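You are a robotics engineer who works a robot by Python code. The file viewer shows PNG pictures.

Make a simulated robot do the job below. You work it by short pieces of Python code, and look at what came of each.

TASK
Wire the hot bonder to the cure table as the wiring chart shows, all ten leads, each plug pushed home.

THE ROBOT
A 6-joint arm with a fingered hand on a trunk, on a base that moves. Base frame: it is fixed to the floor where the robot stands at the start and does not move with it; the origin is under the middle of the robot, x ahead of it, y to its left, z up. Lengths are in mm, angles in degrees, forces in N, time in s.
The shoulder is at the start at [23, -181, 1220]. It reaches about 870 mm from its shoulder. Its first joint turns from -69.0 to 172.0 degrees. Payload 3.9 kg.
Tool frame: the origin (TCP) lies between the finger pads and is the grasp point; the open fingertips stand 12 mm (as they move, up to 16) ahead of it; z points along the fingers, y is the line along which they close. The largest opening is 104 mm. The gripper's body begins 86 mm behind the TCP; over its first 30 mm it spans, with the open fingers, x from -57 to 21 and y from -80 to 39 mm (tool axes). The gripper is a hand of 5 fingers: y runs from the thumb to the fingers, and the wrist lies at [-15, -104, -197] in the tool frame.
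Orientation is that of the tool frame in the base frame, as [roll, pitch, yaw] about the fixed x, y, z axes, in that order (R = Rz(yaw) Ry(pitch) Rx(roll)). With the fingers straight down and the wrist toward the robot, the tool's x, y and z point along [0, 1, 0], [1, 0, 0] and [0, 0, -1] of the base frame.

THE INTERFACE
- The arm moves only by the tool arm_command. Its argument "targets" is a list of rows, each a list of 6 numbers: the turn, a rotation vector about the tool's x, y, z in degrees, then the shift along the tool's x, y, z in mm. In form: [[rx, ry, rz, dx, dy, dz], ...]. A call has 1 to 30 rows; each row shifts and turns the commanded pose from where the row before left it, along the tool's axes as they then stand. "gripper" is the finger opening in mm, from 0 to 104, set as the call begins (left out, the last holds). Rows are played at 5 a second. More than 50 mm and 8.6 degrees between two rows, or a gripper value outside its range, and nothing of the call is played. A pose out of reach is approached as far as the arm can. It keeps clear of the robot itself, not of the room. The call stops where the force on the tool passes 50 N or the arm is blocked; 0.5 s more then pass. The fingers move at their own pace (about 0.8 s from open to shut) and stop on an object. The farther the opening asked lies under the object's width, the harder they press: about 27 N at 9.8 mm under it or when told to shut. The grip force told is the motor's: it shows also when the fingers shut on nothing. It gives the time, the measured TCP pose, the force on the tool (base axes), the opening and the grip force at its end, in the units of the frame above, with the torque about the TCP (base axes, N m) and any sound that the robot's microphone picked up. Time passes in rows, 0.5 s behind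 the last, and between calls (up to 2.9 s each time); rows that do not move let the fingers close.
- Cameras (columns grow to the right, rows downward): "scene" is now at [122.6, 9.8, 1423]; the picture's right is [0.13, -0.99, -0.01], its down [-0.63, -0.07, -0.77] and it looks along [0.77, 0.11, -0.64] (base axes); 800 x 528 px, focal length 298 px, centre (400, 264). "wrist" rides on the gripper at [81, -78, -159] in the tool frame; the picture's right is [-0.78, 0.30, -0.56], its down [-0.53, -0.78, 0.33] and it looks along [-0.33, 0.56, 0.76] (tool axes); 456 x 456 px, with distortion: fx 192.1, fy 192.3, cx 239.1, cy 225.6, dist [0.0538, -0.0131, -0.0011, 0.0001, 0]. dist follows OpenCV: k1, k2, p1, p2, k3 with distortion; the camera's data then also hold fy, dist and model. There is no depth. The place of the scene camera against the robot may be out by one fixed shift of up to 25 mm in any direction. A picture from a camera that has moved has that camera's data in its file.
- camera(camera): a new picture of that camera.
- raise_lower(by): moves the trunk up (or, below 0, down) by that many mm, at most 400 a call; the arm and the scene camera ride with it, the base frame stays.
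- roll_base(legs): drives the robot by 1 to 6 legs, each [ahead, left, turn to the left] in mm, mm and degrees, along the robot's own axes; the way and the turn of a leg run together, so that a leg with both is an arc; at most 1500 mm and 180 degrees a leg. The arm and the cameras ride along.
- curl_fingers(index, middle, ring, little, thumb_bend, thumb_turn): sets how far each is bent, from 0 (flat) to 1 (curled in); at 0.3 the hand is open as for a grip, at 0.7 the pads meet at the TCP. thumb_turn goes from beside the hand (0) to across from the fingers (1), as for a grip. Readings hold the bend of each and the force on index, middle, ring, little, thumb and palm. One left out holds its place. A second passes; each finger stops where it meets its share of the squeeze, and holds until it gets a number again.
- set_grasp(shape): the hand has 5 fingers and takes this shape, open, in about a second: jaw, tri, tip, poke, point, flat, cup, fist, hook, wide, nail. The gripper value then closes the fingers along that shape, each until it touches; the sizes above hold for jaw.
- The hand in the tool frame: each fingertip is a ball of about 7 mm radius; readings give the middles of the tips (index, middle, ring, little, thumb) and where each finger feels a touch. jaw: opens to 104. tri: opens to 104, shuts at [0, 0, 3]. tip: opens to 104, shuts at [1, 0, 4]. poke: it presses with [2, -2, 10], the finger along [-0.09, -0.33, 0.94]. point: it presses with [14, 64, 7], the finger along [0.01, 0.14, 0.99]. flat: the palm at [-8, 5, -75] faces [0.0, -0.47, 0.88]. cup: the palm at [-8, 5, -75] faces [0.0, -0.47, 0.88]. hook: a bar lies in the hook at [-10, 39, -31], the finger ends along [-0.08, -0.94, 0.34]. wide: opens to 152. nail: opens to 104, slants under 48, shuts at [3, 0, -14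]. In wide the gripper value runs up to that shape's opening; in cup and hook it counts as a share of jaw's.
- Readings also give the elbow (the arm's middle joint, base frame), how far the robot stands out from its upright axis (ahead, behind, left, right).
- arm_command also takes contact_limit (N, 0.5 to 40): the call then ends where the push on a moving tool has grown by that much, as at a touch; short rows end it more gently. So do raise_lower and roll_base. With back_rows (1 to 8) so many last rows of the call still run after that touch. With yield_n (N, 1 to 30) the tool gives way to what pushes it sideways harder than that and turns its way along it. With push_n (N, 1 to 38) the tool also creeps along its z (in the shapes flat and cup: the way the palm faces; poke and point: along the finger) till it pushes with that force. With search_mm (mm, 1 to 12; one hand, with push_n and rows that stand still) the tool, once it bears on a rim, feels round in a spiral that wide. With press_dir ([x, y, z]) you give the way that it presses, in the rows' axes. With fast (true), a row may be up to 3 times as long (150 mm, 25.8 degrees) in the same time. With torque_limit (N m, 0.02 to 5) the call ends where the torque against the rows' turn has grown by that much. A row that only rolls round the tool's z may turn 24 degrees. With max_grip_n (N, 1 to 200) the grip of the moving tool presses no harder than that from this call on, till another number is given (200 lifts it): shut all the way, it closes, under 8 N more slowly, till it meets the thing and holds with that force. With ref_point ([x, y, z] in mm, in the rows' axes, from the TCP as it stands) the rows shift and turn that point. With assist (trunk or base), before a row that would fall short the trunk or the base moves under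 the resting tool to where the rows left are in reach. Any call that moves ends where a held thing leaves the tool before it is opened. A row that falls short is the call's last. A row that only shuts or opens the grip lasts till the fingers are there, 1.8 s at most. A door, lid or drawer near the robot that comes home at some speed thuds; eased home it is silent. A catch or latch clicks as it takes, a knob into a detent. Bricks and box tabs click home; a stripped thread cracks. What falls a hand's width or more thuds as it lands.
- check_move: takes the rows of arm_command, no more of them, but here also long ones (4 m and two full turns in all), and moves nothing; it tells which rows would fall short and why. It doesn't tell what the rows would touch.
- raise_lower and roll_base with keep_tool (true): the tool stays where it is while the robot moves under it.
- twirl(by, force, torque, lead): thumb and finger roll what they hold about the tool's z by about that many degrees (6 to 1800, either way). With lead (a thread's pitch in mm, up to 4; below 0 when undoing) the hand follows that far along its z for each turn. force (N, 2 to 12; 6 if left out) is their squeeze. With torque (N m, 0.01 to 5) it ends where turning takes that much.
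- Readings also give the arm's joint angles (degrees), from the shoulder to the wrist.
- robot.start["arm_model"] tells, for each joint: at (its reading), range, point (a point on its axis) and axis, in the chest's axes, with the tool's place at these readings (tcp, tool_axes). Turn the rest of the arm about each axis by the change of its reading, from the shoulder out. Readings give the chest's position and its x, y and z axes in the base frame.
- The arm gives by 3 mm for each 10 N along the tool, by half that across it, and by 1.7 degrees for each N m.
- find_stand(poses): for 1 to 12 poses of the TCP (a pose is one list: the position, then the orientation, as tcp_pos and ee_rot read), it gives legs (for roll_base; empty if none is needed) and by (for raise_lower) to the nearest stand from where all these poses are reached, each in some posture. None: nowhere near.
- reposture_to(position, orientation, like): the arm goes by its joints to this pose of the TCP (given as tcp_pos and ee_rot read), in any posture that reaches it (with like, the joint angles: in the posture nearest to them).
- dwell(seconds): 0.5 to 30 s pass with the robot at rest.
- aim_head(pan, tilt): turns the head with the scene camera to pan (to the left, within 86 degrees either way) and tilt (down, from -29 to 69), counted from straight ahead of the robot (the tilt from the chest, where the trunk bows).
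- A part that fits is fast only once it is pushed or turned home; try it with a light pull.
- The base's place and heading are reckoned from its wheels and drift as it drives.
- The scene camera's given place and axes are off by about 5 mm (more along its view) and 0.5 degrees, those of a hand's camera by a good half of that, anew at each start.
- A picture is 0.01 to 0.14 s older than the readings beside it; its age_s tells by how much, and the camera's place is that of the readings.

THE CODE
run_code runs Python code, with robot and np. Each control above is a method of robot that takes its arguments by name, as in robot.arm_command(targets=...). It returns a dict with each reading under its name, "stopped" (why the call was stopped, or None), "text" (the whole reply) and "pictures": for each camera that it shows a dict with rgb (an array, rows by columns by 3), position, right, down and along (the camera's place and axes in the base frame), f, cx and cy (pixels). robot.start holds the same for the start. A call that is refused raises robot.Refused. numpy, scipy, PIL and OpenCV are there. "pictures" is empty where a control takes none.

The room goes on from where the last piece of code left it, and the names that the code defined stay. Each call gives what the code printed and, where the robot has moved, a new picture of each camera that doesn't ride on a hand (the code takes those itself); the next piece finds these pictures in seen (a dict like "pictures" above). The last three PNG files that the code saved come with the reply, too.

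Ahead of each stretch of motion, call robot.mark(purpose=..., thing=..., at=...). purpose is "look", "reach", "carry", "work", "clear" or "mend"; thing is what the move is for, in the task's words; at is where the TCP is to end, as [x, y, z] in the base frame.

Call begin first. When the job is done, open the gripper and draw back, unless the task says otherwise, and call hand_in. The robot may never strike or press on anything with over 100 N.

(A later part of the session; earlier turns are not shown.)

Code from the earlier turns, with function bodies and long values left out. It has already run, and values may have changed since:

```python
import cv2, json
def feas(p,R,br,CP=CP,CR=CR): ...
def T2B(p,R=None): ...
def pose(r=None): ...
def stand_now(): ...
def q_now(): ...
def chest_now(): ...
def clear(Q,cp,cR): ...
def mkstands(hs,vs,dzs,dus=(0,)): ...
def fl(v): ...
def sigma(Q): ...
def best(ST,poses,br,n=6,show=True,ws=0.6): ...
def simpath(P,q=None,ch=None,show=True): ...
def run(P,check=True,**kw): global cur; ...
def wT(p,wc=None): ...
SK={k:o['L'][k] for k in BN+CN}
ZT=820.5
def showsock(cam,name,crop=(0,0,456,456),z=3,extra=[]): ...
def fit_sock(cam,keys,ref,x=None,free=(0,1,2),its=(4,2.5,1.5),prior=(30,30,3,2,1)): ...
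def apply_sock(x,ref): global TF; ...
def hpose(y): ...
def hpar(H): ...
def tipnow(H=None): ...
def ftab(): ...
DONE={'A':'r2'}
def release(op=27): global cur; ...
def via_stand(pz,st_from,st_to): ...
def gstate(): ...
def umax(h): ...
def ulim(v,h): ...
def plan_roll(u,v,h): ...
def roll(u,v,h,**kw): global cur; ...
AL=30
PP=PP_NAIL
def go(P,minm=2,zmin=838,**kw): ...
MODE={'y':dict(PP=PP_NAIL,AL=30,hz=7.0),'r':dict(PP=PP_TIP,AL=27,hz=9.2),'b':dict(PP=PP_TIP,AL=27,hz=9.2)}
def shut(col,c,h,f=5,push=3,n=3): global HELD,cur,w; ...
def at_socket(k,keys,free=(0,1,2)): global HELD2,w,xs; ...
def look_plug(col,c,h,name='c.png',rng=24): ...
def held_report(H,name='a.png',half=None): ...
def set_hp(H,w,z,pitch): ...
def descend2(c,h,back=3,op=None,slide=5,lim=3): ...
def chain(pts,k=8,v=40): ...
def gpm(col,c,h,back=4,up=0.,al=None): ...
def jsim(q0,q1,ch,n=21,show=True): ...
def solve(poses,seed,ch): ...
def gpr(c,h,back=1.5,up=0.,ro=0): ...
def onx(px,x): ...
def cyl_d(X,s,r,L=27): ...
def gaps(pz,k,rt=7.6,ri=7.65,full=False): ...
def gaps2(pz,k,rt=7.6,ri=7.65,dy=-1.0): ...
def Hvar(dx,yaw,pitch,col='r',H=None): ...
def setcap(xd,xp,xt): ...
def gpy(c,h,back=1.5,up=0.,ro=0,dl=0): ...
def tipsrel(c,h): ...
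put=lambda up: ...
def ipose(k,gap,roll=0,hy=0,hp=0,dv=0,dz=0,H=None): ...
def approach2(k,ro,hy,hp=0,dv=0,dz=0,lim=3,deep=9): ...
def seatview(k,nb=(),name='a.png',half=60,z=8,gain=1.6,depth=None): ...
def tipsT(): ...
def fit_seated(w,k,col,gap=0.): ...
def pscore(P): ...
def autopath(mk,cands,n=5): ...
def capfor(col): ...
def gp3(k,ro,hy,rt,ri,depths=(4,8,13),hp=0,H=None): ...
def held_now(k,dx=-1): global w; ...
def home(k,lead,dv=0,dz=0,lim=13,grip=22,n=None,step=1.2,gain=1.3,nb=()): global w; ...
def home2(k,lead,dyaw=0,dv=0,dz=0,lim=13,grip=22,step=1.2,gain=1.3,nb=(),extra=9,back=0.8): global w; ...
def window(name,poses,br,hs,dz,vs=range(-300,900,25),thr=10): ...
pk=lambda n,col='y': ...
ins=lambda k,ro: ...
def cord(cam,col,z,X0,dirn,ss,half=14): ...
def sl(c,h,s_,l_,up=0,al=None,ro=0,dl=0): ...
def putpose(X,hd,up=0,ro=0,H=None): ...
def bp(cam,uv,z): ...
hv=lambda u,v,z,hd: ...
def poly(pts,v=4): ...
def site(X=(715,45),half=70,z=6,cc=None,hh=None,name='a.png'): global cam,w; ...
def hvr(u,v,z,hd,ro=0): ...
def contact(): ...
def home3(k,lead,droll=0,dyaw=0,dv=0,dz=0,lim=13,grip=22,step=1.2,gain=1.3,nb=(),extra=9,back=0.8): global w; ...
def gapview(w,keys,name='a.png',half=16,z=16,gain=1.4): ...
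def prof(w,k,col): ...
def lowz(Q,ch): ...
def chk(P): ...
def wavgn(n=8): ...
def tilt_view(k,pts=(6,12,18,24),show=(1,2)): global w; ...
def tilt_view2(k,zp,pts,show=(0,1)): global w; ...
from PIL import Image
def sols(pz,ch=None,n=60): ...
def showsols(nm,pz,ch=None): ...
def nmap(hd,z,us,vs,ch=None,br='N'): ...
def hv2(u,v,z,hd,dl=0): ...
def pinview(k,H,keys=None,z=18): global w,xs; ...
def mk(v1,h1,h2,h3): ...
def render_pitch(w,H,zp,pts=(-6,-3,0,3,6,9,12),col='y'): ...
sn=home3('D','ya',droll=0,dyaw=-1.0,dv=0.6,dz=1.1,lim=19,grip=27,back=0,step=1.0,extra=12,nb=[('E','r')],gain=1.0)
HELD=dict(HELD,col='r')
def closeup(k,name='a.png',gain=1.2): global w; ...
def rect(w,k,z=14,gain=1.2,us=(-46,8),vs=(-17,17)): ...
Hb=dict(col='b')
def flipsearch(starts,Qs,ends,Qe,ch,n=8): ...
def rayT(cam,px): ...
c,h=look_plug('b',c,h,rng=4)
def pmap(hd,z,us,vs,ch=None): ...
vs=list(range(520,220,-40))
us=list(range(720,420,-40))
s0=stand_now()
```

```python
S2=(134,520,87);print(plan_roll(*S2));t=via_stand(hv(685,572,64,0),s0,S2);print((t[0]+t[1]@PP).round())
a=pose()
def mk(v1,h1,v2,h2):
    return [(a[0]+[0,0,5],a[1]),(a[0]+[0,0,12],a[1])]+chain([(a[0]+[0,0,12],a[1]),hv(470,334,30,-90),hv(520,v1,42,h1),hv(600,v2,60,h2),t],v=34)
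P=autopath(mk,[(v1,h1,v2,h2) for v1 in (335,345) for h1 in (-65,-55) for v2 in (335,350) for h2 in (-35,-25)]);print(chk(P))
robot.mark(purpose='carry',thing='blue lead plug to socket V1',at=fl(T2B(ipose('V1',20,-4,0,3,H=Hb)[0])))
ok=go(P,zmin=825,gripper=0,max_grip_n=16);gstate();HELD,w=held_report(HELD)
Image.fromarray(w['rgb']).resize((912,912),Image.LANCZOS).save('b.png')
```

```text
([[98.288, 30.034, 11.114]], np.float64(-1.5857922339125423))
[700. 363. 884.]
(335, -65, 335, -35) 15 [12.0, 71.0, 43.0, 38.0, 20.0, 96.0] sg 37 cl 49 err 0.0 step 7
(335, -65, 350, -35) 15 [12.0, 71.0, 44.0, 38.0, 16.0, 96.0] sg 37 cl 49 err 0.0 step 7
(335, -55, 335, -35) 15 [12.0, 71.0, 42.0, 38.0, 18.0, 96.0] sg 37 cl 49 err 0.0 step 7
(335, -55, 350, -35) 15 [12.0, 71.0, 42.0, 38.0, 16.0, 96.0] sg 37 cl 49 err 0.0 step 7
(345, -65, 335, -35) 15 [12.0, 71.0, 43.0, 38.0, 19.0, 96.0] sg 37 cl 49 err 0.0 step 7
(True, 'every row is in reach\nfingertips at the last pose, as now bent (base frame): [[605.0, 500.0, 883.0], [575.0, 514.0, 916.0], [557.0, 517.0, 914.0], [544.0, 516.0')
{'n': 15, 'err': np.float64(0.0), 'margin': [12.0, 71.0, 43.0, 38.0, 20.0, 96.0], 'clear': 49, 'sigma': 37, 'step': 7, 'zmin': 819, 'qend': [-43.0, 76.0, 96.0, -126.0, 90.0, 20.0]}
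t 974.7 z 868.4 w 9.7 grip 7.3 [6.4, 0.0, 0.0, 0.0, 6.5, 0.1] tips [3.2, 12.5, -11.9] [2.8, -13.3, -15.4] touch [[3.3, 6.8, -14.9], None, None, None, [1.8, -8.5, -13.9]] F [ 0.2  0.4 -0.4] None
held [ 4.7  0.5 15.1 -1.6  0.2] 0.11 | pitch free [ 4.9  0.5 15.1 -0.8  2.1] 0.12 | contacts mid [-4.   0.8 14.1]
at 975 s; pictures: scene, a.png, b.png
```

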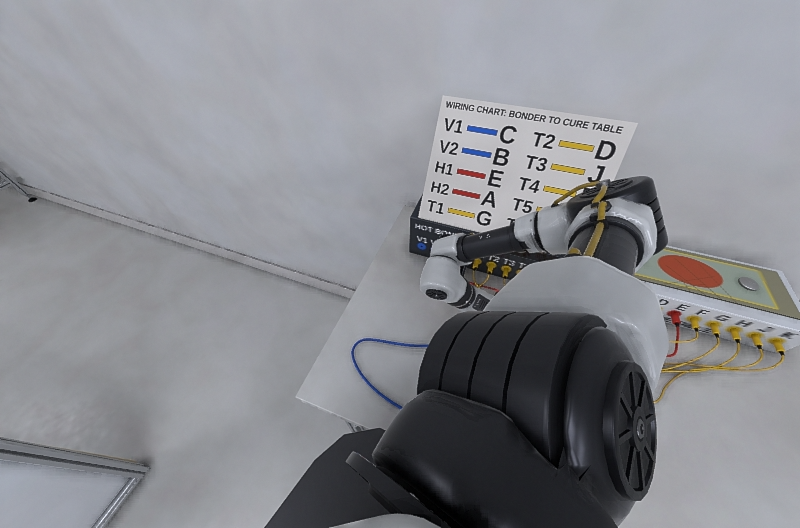

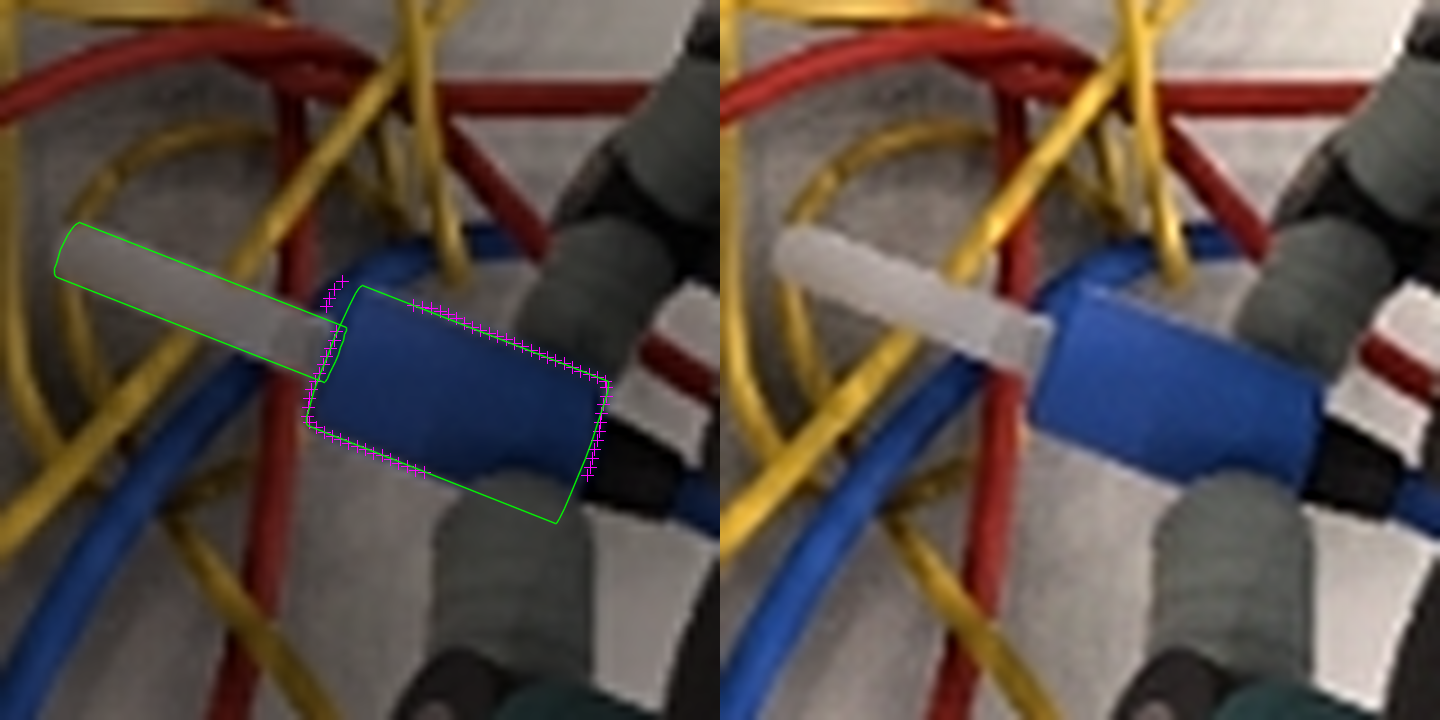

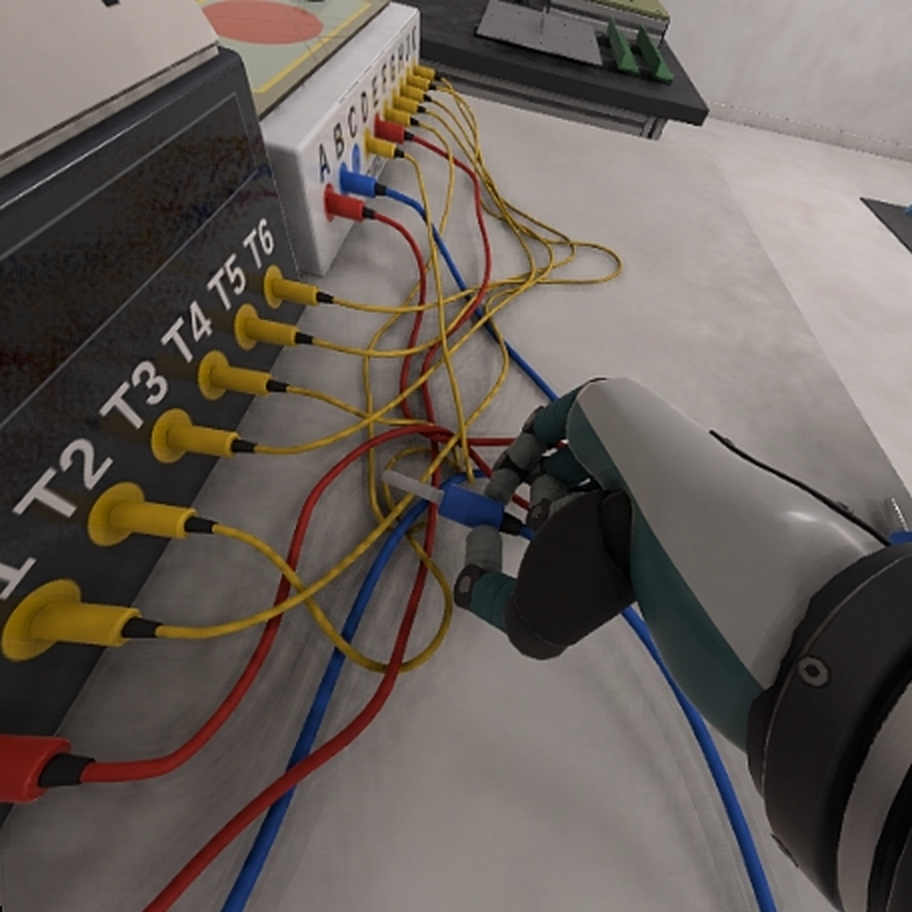

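```python
ok=roll(*S2);gstate();print((pose()[0]+pose()[1]@PP).round());HELD2,w=held_report(HELD)
xs,n,e=fit_sock(wT(w),['V1'],'V1',free=(0,1),its=(14,8,4,2.5,1.5));print(xs.round(2),n,e)
showsock(wT(w),'b.png',z=2)
```

```text
legs [[98.288, 30.034, 11.114]] excess -1.6 clear 102
stand [135. 519.  87. 118.]
t 976.5 z 869.4 w 9.7 grip 7.1 [6.5, 0.0, 0.0, 0.0, 6.4, 0.0] tips [3.2, 12.5, -11.9] [2.8, -13.3, -15.4] touch [[3.7, 7.2, -14.1], None, None, None, [2.1, -8.5, -13.9]] F [-0.2  0.3 -1. ] None
[686. 577. 884.]
held [ 4.7  0.7 15.1 -0.6  0.2] 0.09 | pitch free [ 4.9  0.7 15.1  0.5  2.4] 0.09 | contacts mid [-3.5  0.6 13.9]
[ 0.32 10.71  0.    0.    0.  ] {'V1': 90} 0.20503890154313353
at 976 s; pictures: scene, a.png, b.png
```

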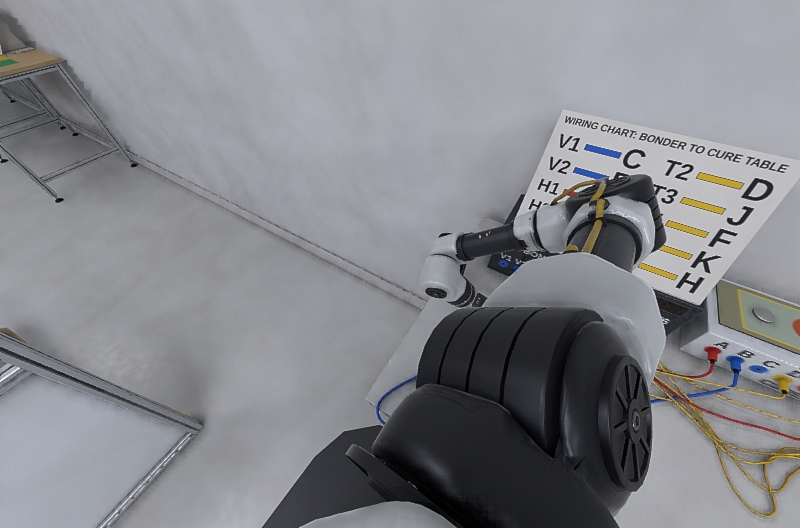

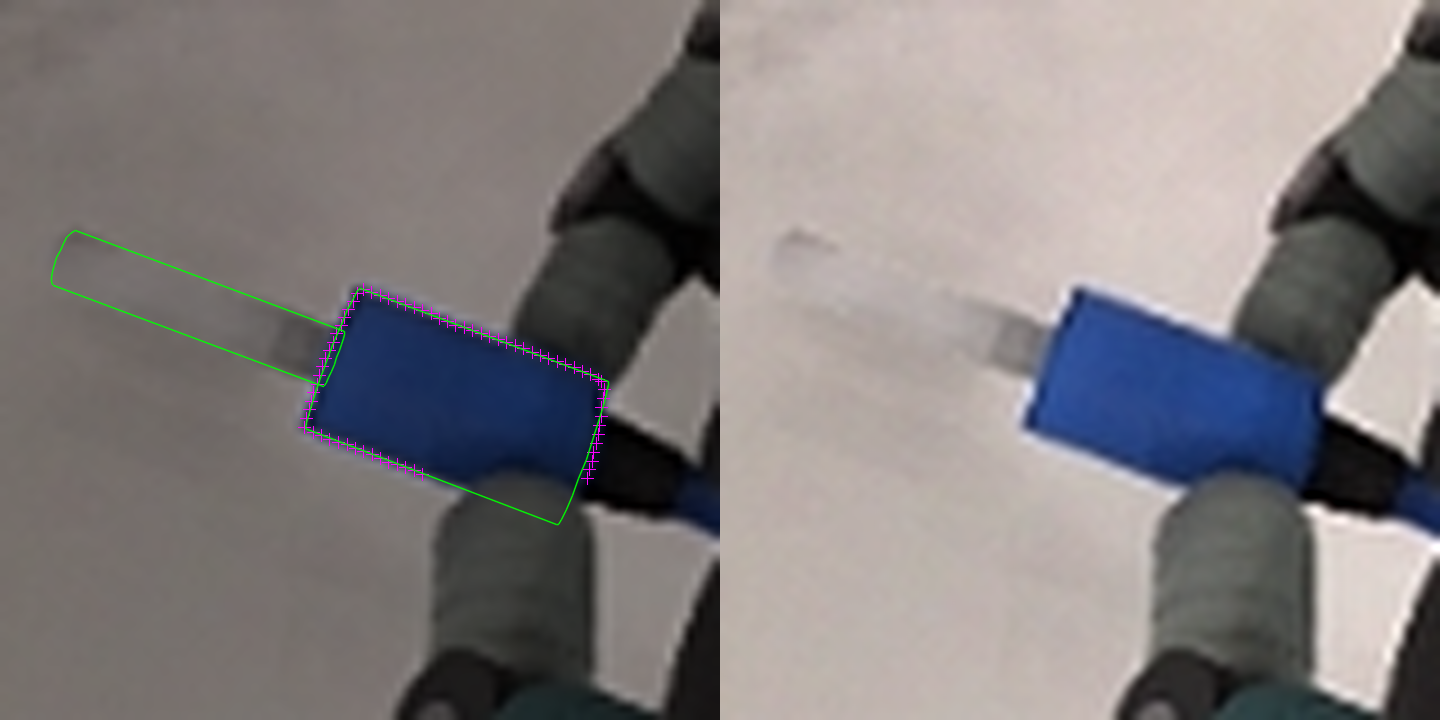

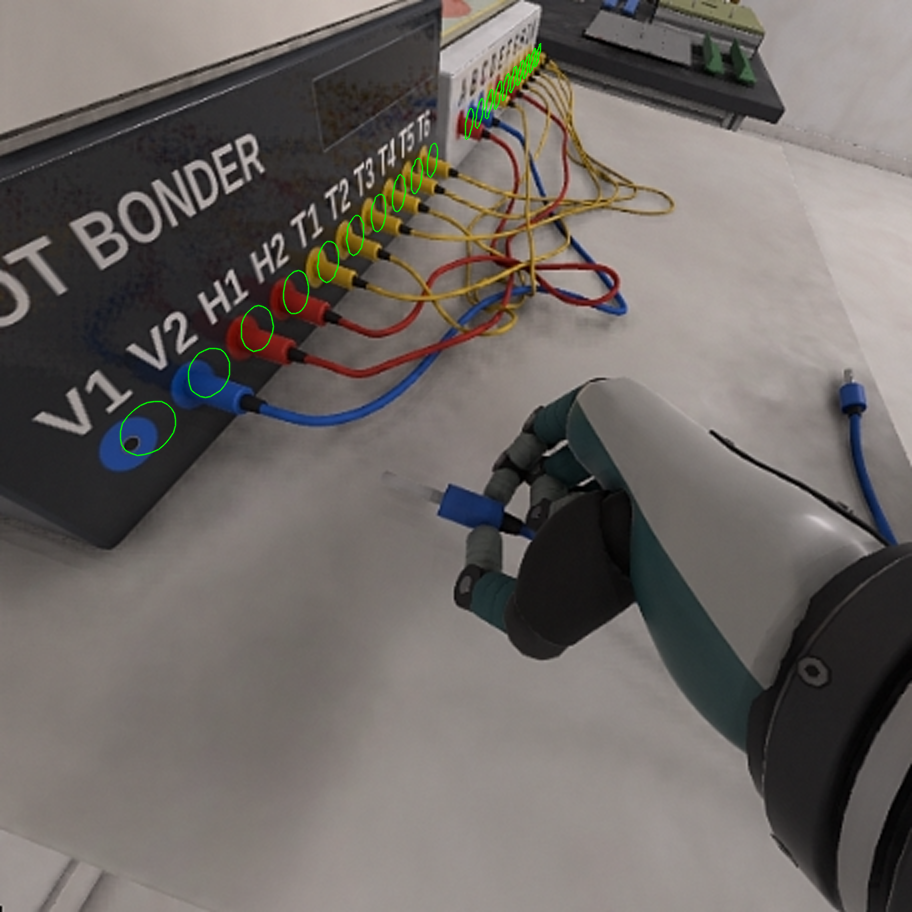

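```python
apply_sock(xs,'V1');HELD=HELD2;w=wavgn(8)
COL={'V1':'b','V2':'b','H1':'r','H2':'r','A':'r','B':'b','C':'b','E':'r'}
def rowfit(w,keys,ref,apply=True):
    E=[]
    for k in keys:
        cc,aa=fit_seated(w,k,COL.get(k,'y'));E.append((SK[k][1]-SK[ref][1],(cc-SK[k])[0]+13.8))
    E=np.array(E);co=np.polyfit(E[:,0],E[:,1],1);print('slope deg',round(-np.degrees(co[0]),2),'offset',round(co[1],2));return -np.degrees(co[0])
cam=wT(w)
x,n,e=fit_sock(cam,['V1','C'],'V1',free=(0,1,2),its=(6,4,2.5,1.5));print(x.round(2),n,e)
th=rowfit(w,['V2','H1','H2','T1','T2','T3','T4'],'V1')
showsock(wT(w),'b.png',z=3)
```

```text
[0.03 0.02 1.57 0.   0.  ] {'V1': 90} 0.1177798103657608
V2 centre [-14.7  -0.6   0. ] yaw,pitch [ 1.7 -0. ] 0.12
H1 centre [-13.7  -0.6   0. ] yaw,pitch [ 2.4 -0. ] 0.09
H2 centre [-9.   0.5  0. ] yaw,pitch [ 1.7 -0. ] 0.18
T1 centre [-8.3 -0.2  0. ] yaw,pitch [ 1.1 -0. ] 0.09
T2 centre [-8.5  0.2  0. ] yaw,pitch [ 0.1 -0. ] 0.21
T3 centre [-8.7  0.1  0. ] yaw,pitch [ 1.7 -0. ] 0.11
T4 centre [-7.9 -0.3  0. ] yaw,pitch [-0.7  0. ] 0.2
slope deg 1.52 offset -0.74
at 976 s; pictures: b.png
```

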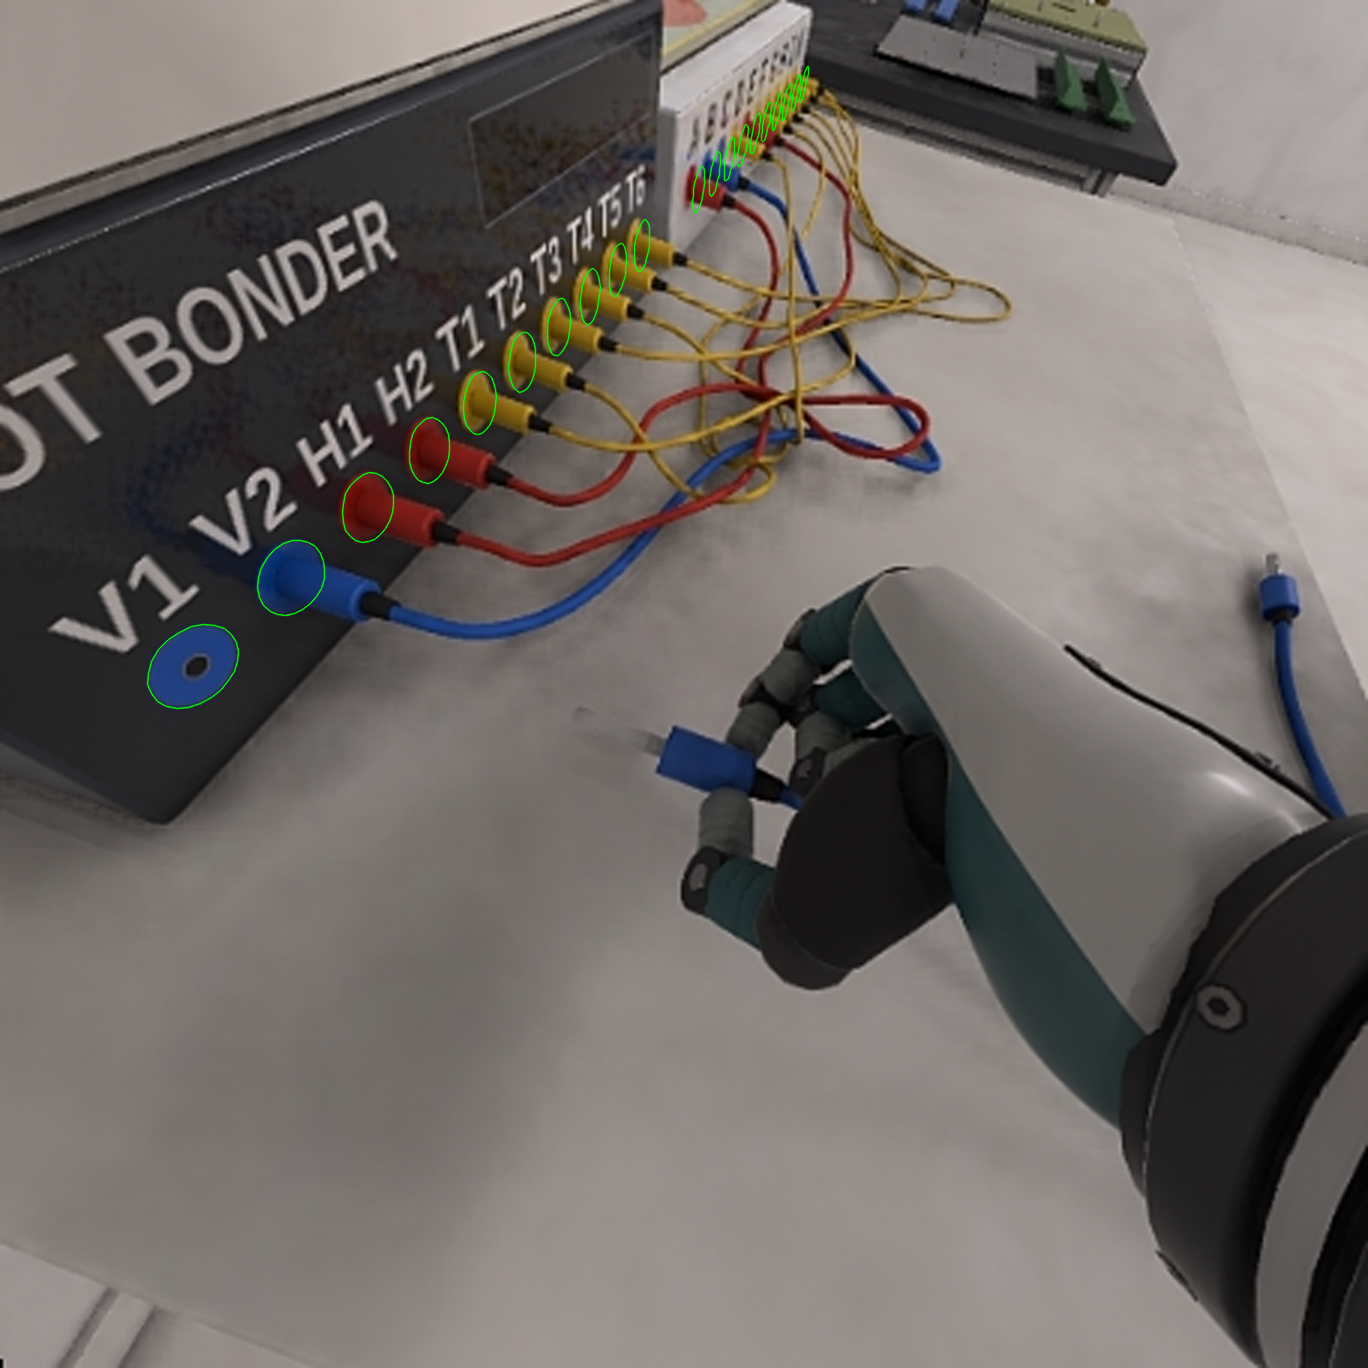

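```python
apply_sock(np.array([0,0,0.65,0,0]),'V1');print(stand_now())
HELD=set_hp(HELD,w,14.6,3.5)
tg=ipose('V1',16,-4,0,3);pre=ipose('V1',46,-2,0,2,dz=6)
P=chain([pose(),pre,tg],v=28);print(chk(P));print(simpath([tg,ipose('V1',-30,-4,0,3)])[1])
ok=go(P);gstate();at_socket('V1',['V1'],free=(0,1));print((tipnow(HELD2)-SK['V1']).round(1))
w=wavgn(10);_=render_pitch(w,HELD2,14.2,pts=(-3,0,3,6,9,12),col='b')
```

```text
(np.float64(133.90709480817864), np.float64(516.2818644007746), np.float64(86.73555664643787), 118.29999999999995)
held [ 5.   0.5 14.6  1.1  3.5]
(True, 'every row is in reach\nfingertips at the last pose, as now bent (base frame): [[642.0, 741.0, 864.0], [611.0, 750.0, 901.0], [593.0, 748.0, 900.0], [580.0, 746.0')
{'n': 2, 'err': np.float64(0.0), 'margin': [42.0, 80.0, 55.0, 22.0, 23.0, 153.0], 'clear': 31, 'sigma': 53, 'step': 30, 'zmin': 850, 'qend': [-16.0, 65.0, 57.0, -142.0, 89.0, -19.0]}
{'n': 2, 'err': np.float64(0.0), 'margin': [42.0, 80.0, 55.0, 22.0, 23.0, 153.0], 'clear': 31, 'sigma': 53, 'step': 30, 'zmin': 850, 'qend': [-16.0, 65.0, 57.0, -142.0, 89.0, -19.0]}
{'n': 6, 'err': np.float64(0.0), 'margin': [26.0, 72.0, 51.0, 26.0, 23.0, 156.0], 'clear': 68, 'sigma': 40, 'step': 7, 'zmin': 850, 'qend': [-24.0, 67.0, 69.0, -138.0, 92.0, -10.0]}
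t 978.0 z 849.1 w 9.6 grip 7.2 [7.0, 0.0, 0.0, 0.1, 7.0, 0.1] tips [2.8, 11.2, -14.2] [2.8, -13.3, -15.4] touch [[4.3, 7.2, -15.4], None, None, None, [3.0, -9.9, -14.1]] F [ 0.4 -0.2  0.2] None
held [ 5.3  0.7 14.6 -0.7  3.5] 0.1 | pitch free [ 5.4  0.7 14.6 -0.4  4. ] 0.1 | contacts mid [-3.2  1.4 14.9]
sock [0.1  0.05 0.   0.   0.  ] {'V1': 69} 0.12
[-15.7  -1.9  -1.8]
-3 [ 4.79  0.49 -4.72  1.12  0.16] 1.387
0 [ 4.99  0.71 -3.51  1.12  0.12] 1.091
3 [ 5.25  0.92 -2.27  1.12  0.09] 0.96
6 [ 5.49  1.08 -0.57  1.13  0.05] 1.017
9 [5.14 1.35 0.57 1.12 0.02] 0.943
12 [ 4.83  1.6   1.9   1.12 -0.02] 1.095
at 978 s; pictures: scene, a.png, b.png
```

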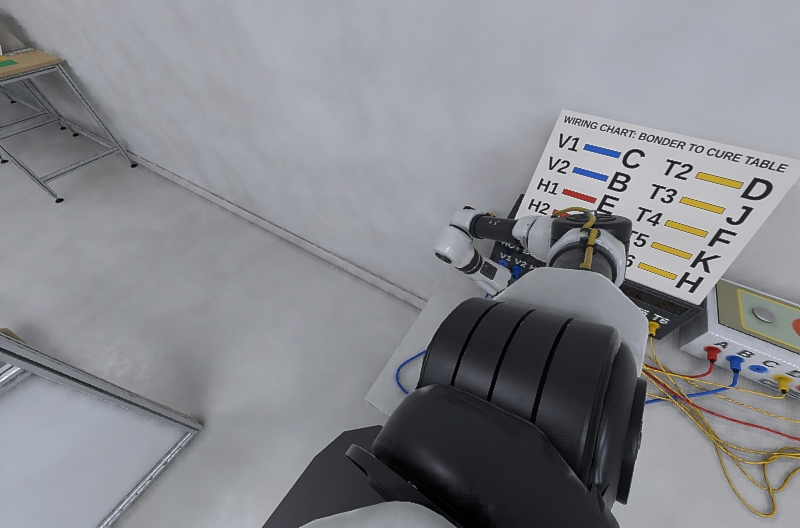

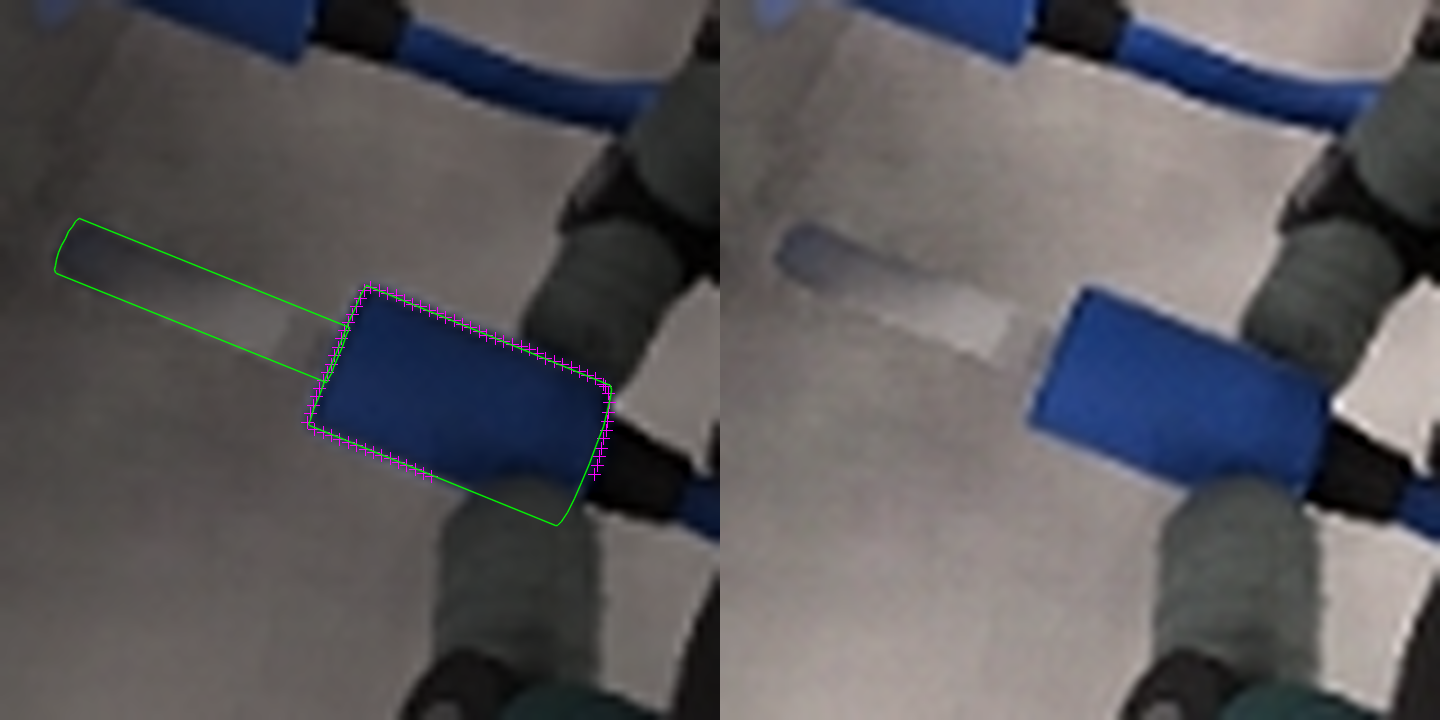

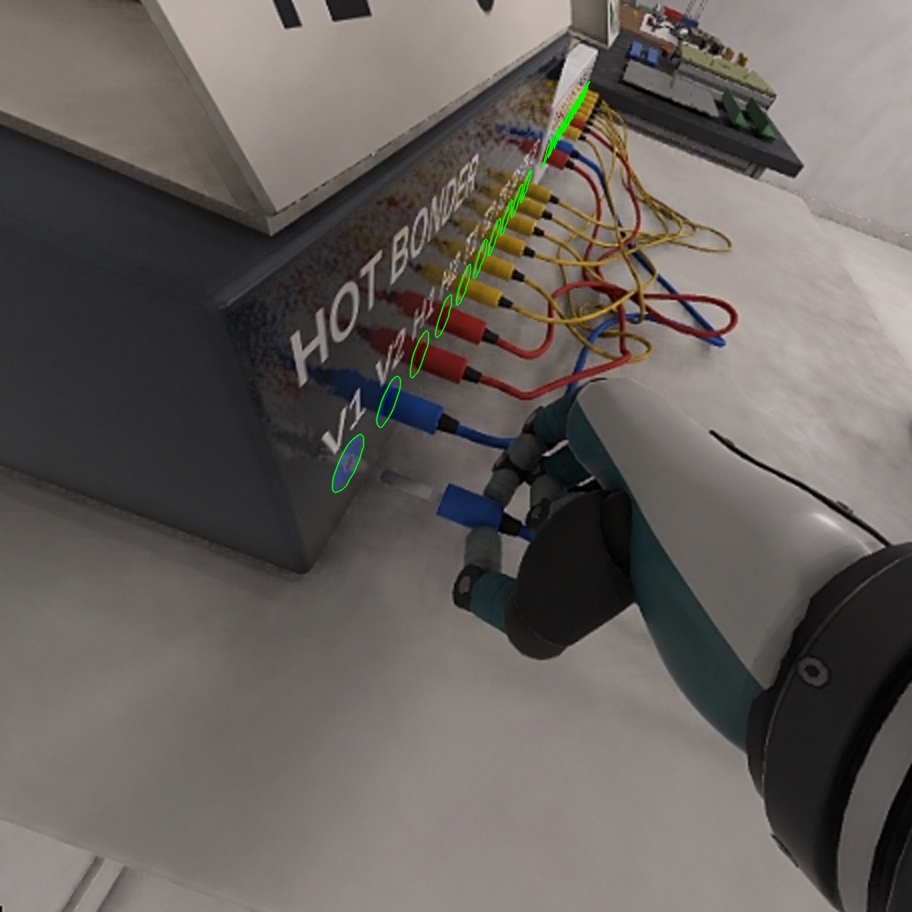

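```python
print(HELD, HELD2, DONE)
print(gstate())
```

```text
{'col': 'b', 'c': array([ 10.94,  -0.49, -10.91]), 'a': array([ 0.92, -0.02,  0.38])} {'col': 'b', 'c': array([ 11.15,  -0.69, -10.81]), 'a': array([0.92, 0.01, 0.38])} {'A': 'r2', 'H2': 'r2', 'T5': 'ye', 'T6': 'yf', 'K': 'ye', 'H': 'yf', 'B': 'bR', 'V2': 'bR', 'T2': 'ya', 'H1': 'r1', 'E': 'r1', 'G': 'yc', 'T4': 'yb', 'F': 'yb', 'J': 'yd', 'T3': 'yd', 'T1': 'yc', 'D': 'ya'}
t 978.0 z 848.7 w 9.6 grip 7.2 [7.0, 0.0, 0.0, 0.1, 7.0, 0.1] tips [2.8, 11.2, -14.2] [2.8, -13.3, -15.4] touch [[4.3, 7.2, -15.4], None, None, None, [3.0, -9.9, -14.1]] F [ 0.4 -0.2  0.2] None
None
at 978 s; pictures: none, as the robot has not moved
```

```python
HELD=HELD2
print(hpar(HELD).round(1), (tipnow()-SK['V1']).round(1))
approach2('V1',-4,0,3,dz=0.3,deep=20,lim=3)
print(ftab(), (tipnow()-SK['V1']).round(1))
H=pinview('V1',HELD)
```

```text
[ 5.3  0.7 14.6 -0.7  3.5] [-15.7  -1.9  -1.8]
STOP stopped in row 13: the force on the tool changed by as much as was asked; the commanded pose now lies on the row's line, as far along as the tool got
tip-socket [11.6 -2.   1. ] F [-0.7 -1.3  0.2] w 8.9 touch [[4.8, 7.5, -14.1], [1.7, -8.3, -14.0]] ["stopped in row 13: the force on the tool changed by as much as was asked; the commanded pose now lies on the row's line, as far along as the tool got"]
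[-0.72 -1.26  0.2 ] [11.6 -2.   1. ]
sock [-0.76 -1.18  0.    0.    0.  ] {'V1': 49} 0.08
held [ 5.3  0.8 14.6  0.9  3.5] 0.09 tip rel seen socket [11.   0.5  0.4]
at 981 s; pictures: scene, a.png
```

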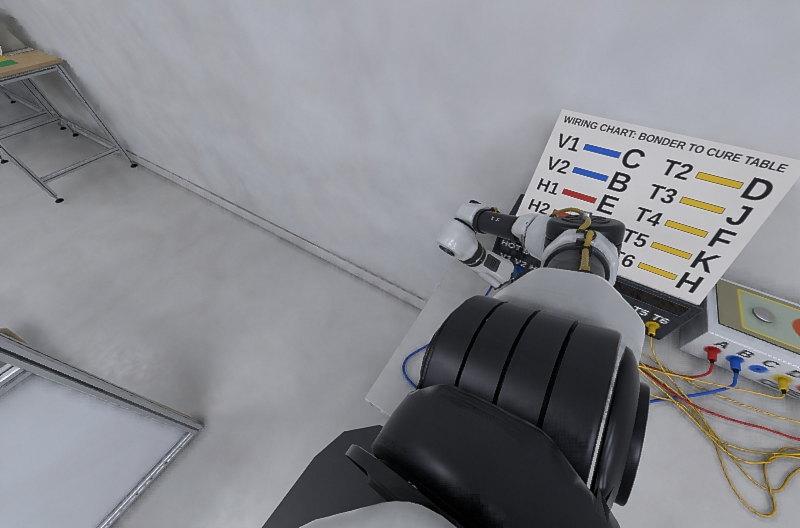

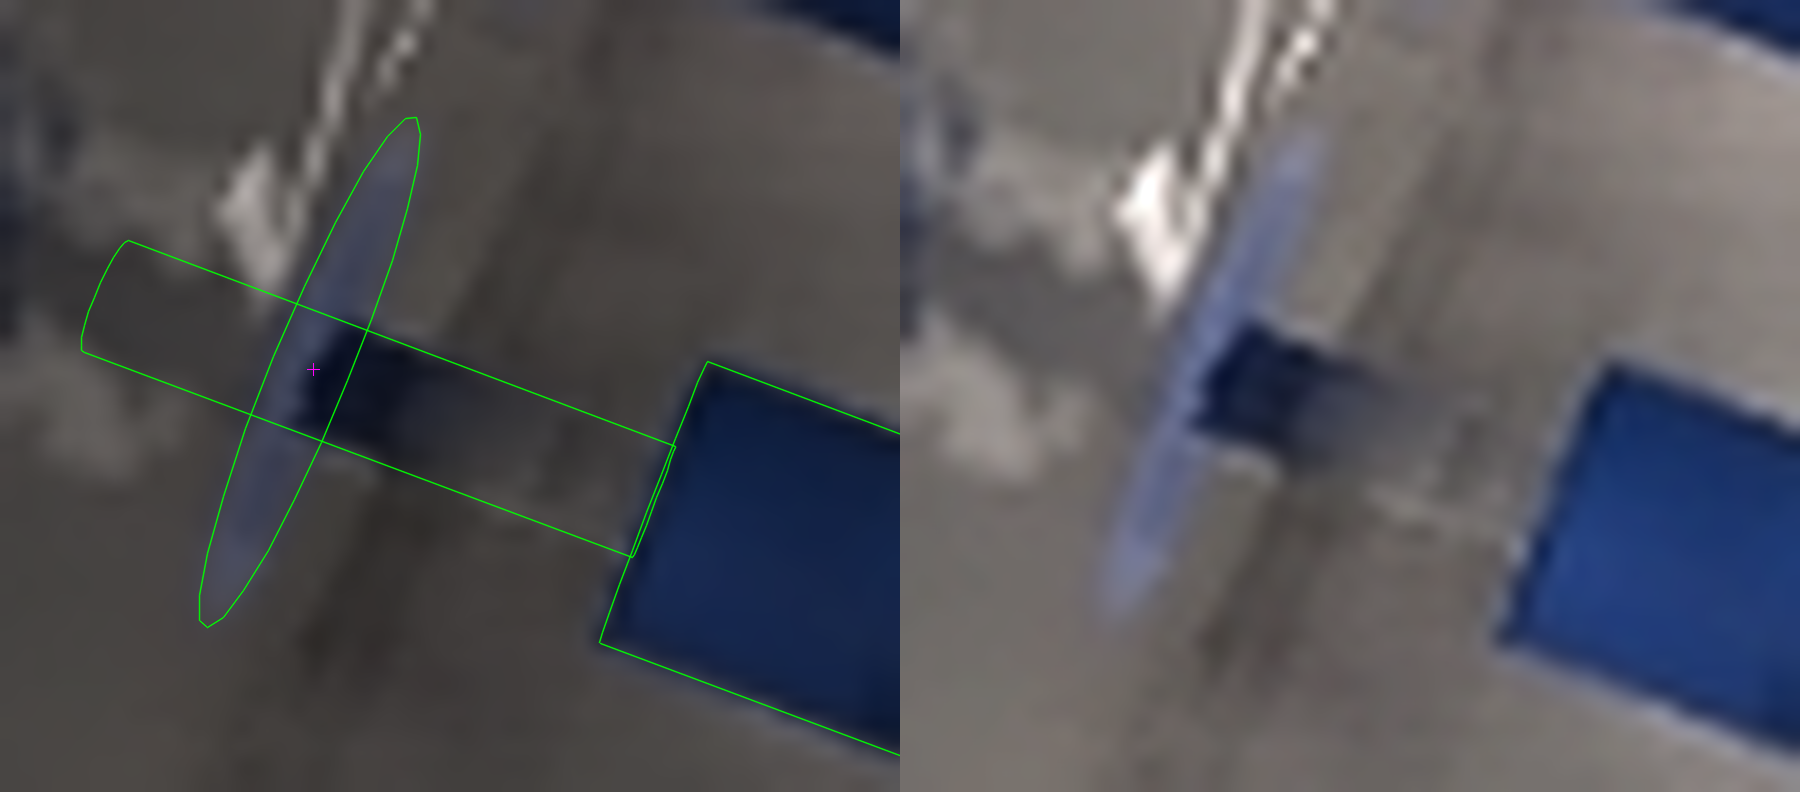

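```python
HELD=H
sn=home3('V1','bL',droll=0,dyaw=0,dv=-0.4,dz=0.3,lim=16,grip=24,back=0,step=1.2,extra=9,nb=('V2',))
print(sn,DONE.get('V1'))
```

```text
STOP stopped in row 27: the force on the tool changed by as much as was asked; the commanded pose now lies on the row's line, as far along as the tool got
tip-socket [30.   1.8  0.6] F [-5.5 -0.4  1.1] w 8.5 touch [[3.7, 7.7, -14.1], [3.3, -8.3, -14.8]] ['heard: snap', "stopped in row 27: the force on the tool changed by as much as was asked; the commanded pose now lies on the row's line, as far along as the tool got"]
contact (array([-5.5, -0.4,  1.1]), [[861.0, 574.0, 858.0], [841.0, 573.0, 862.0], [822.0, 571.0, 866.0]])
pull: from 5.5 to 3.9 moved -0.8 of 4.9
tip-socket [29.2  1.7  0.8] F [3.9 0.6 0.4] w 8.0 touch [[4.0, 7.0, -13.3], [2.7, -7.9, -14.5]] []
holds True
Traceback (most recent call last):
  File "code472", line 2, in <module>
    sn=home3('V1','bL',droll=0,dyaw=0,dv=-0.4,dz=0.3,lim=16,grip=24,back=0,step=1.2,extra=9,nb=('V2',))
  File "code340", line 14, in home3
    w=seatview(k,nb,half=50,z=9,gain=gain);return sn
  File "code220", line 4, in seatview
    L+=outline(cam,col,SK[kk]-[13.5+d,0,0],np.array([1.,0,0]))
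                       ~~^^^^
KeyError: 'V'
at 988 s; pictures: scene
```

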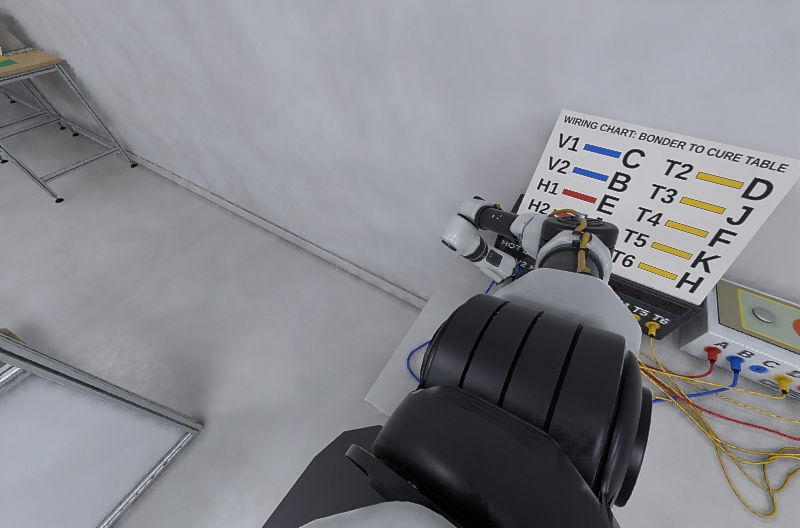

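```python
print(DONE.get('V1'))
w=wavgn(8)
Image.fromarray(cv2.resize(np.clip(w['rgb']*1.4,0,255).astype(np.uint8),None,fx=2.5,fy=2.5,interpolation=cv2.INTER_CUBIC)).save('a.png')
```

```text
bL
at 988 s; pictures: a.png
```

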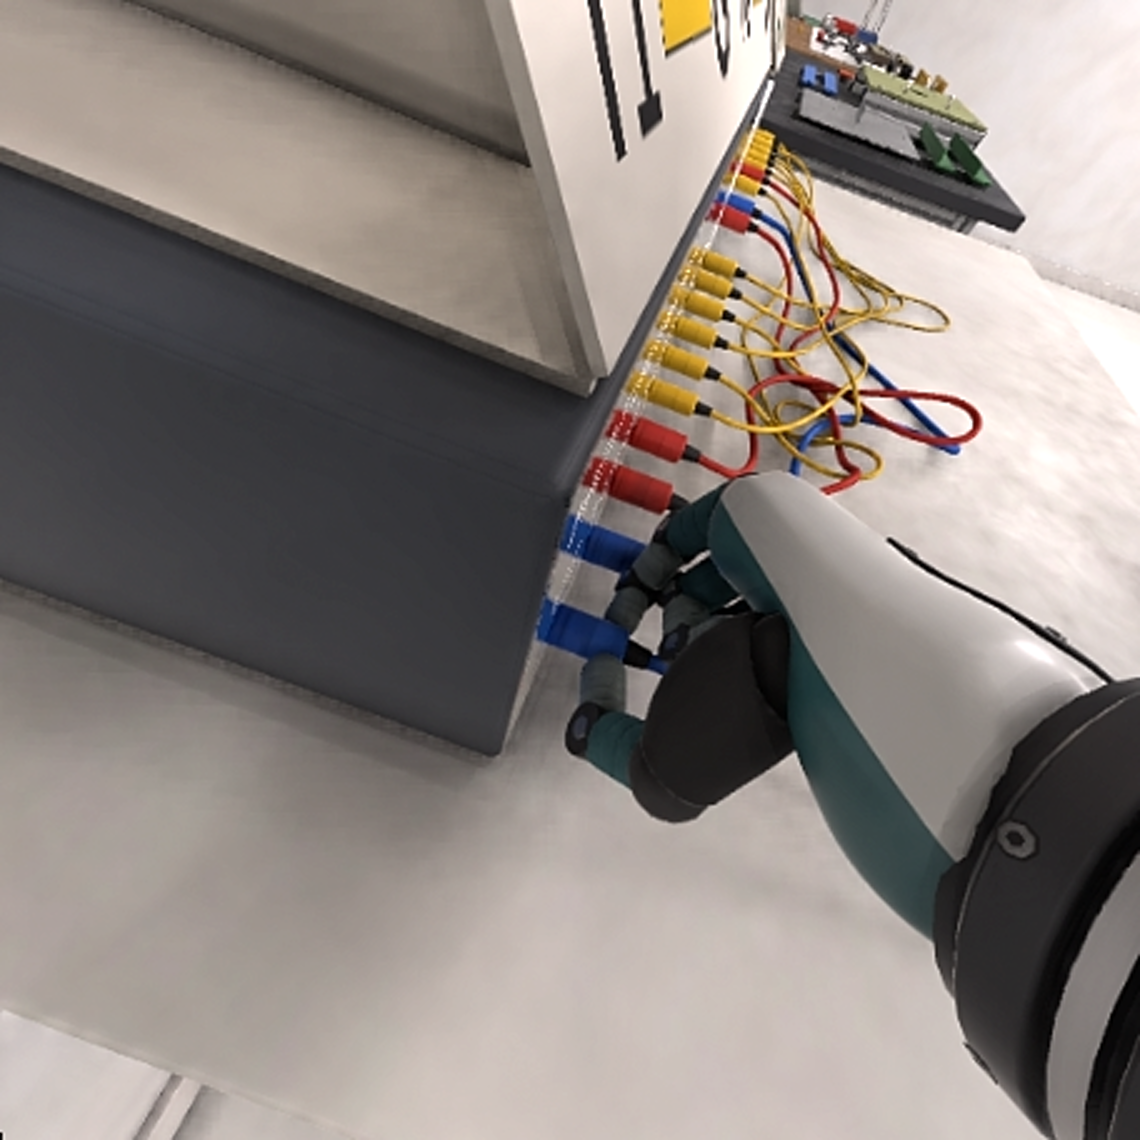

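```python
ims=[rect(w,k,z=10,gain=1.5) for k in ['V1','V2','H1','H2','T1','T2']]
Image.fromarray(np.vstack([np.hstack(ims[:3]),np.hstack(ims[3:])])).save('a.png')
```

```text
at 988 s; pictures: a.png
```

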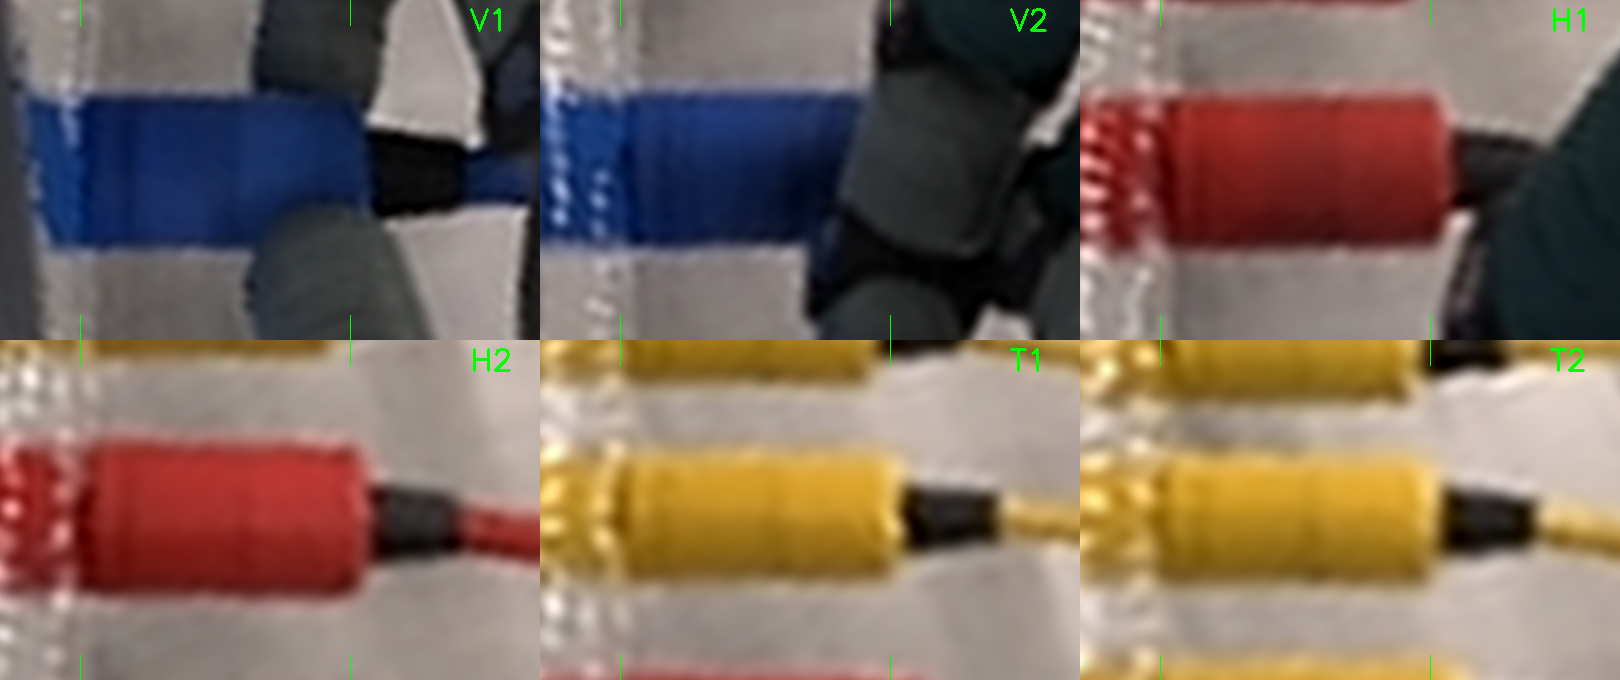

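```python
print(stand_now(), q_now().round(), pose()[0].round(1), ZT)
print(PP, AL)
```

```text
(np.float64(133.98222879836837), np.float64(516.0851307946159), np.float64(86.63555664643788), 118.19999999999982) [ -17.   66.   59. -142.   90.  -18.] [836.9 582.7 850. ] 820.5
[  2.5   0.  -14.7] 26
at 988 s; pictures: none, as the robot has not moved
```

```python
a=pose()
release(14);gstate()
P=[(a[0]+d,a[1]) for d in np.array([[-1,0,0],[-2,0,6],[-5,0,14],[-11,0,24],[-18,0,34]])]
Q,inf=simpath(P)
ok=run(P,contact_limit=5);print(ok,ftab())
w=wavgn(6)
Image.fromarray(cv2.resize(np.clip(w['rgb']*1.3,0,255).astype(np.uint8),None,fx=2.5,fy=2.5,interpolation=cv2.INTER_CUBIC)).save('a.png')
```

```text
t 989.0 z 851.7 w 12.3 grip 0.0 [6.7, 0.0, 0.0, 0.0, 0.2, 0.0] tips [2.6, 12.7, -14.5] [3.8, -14.4, -15.2] touch [[1.5, 36.7, -15.1], None, None, None, None] F [2.8 1.3 0.8] None
{'n': 5, 'err': np.float64(0.0), 'margin': [39.0, 74.0, 56.0, 21.0, 24.0, 153.0], 'clear': 34, 'sigma': 42, 'step': 4, 'zmin': 850, 'qend': [-27.0, 73.0, 67.0, -131.0, 91.0, -11.0]}
True [-0.24 -0.15 -0.2 ]
at 992 s; pictures: scene, a.png
```

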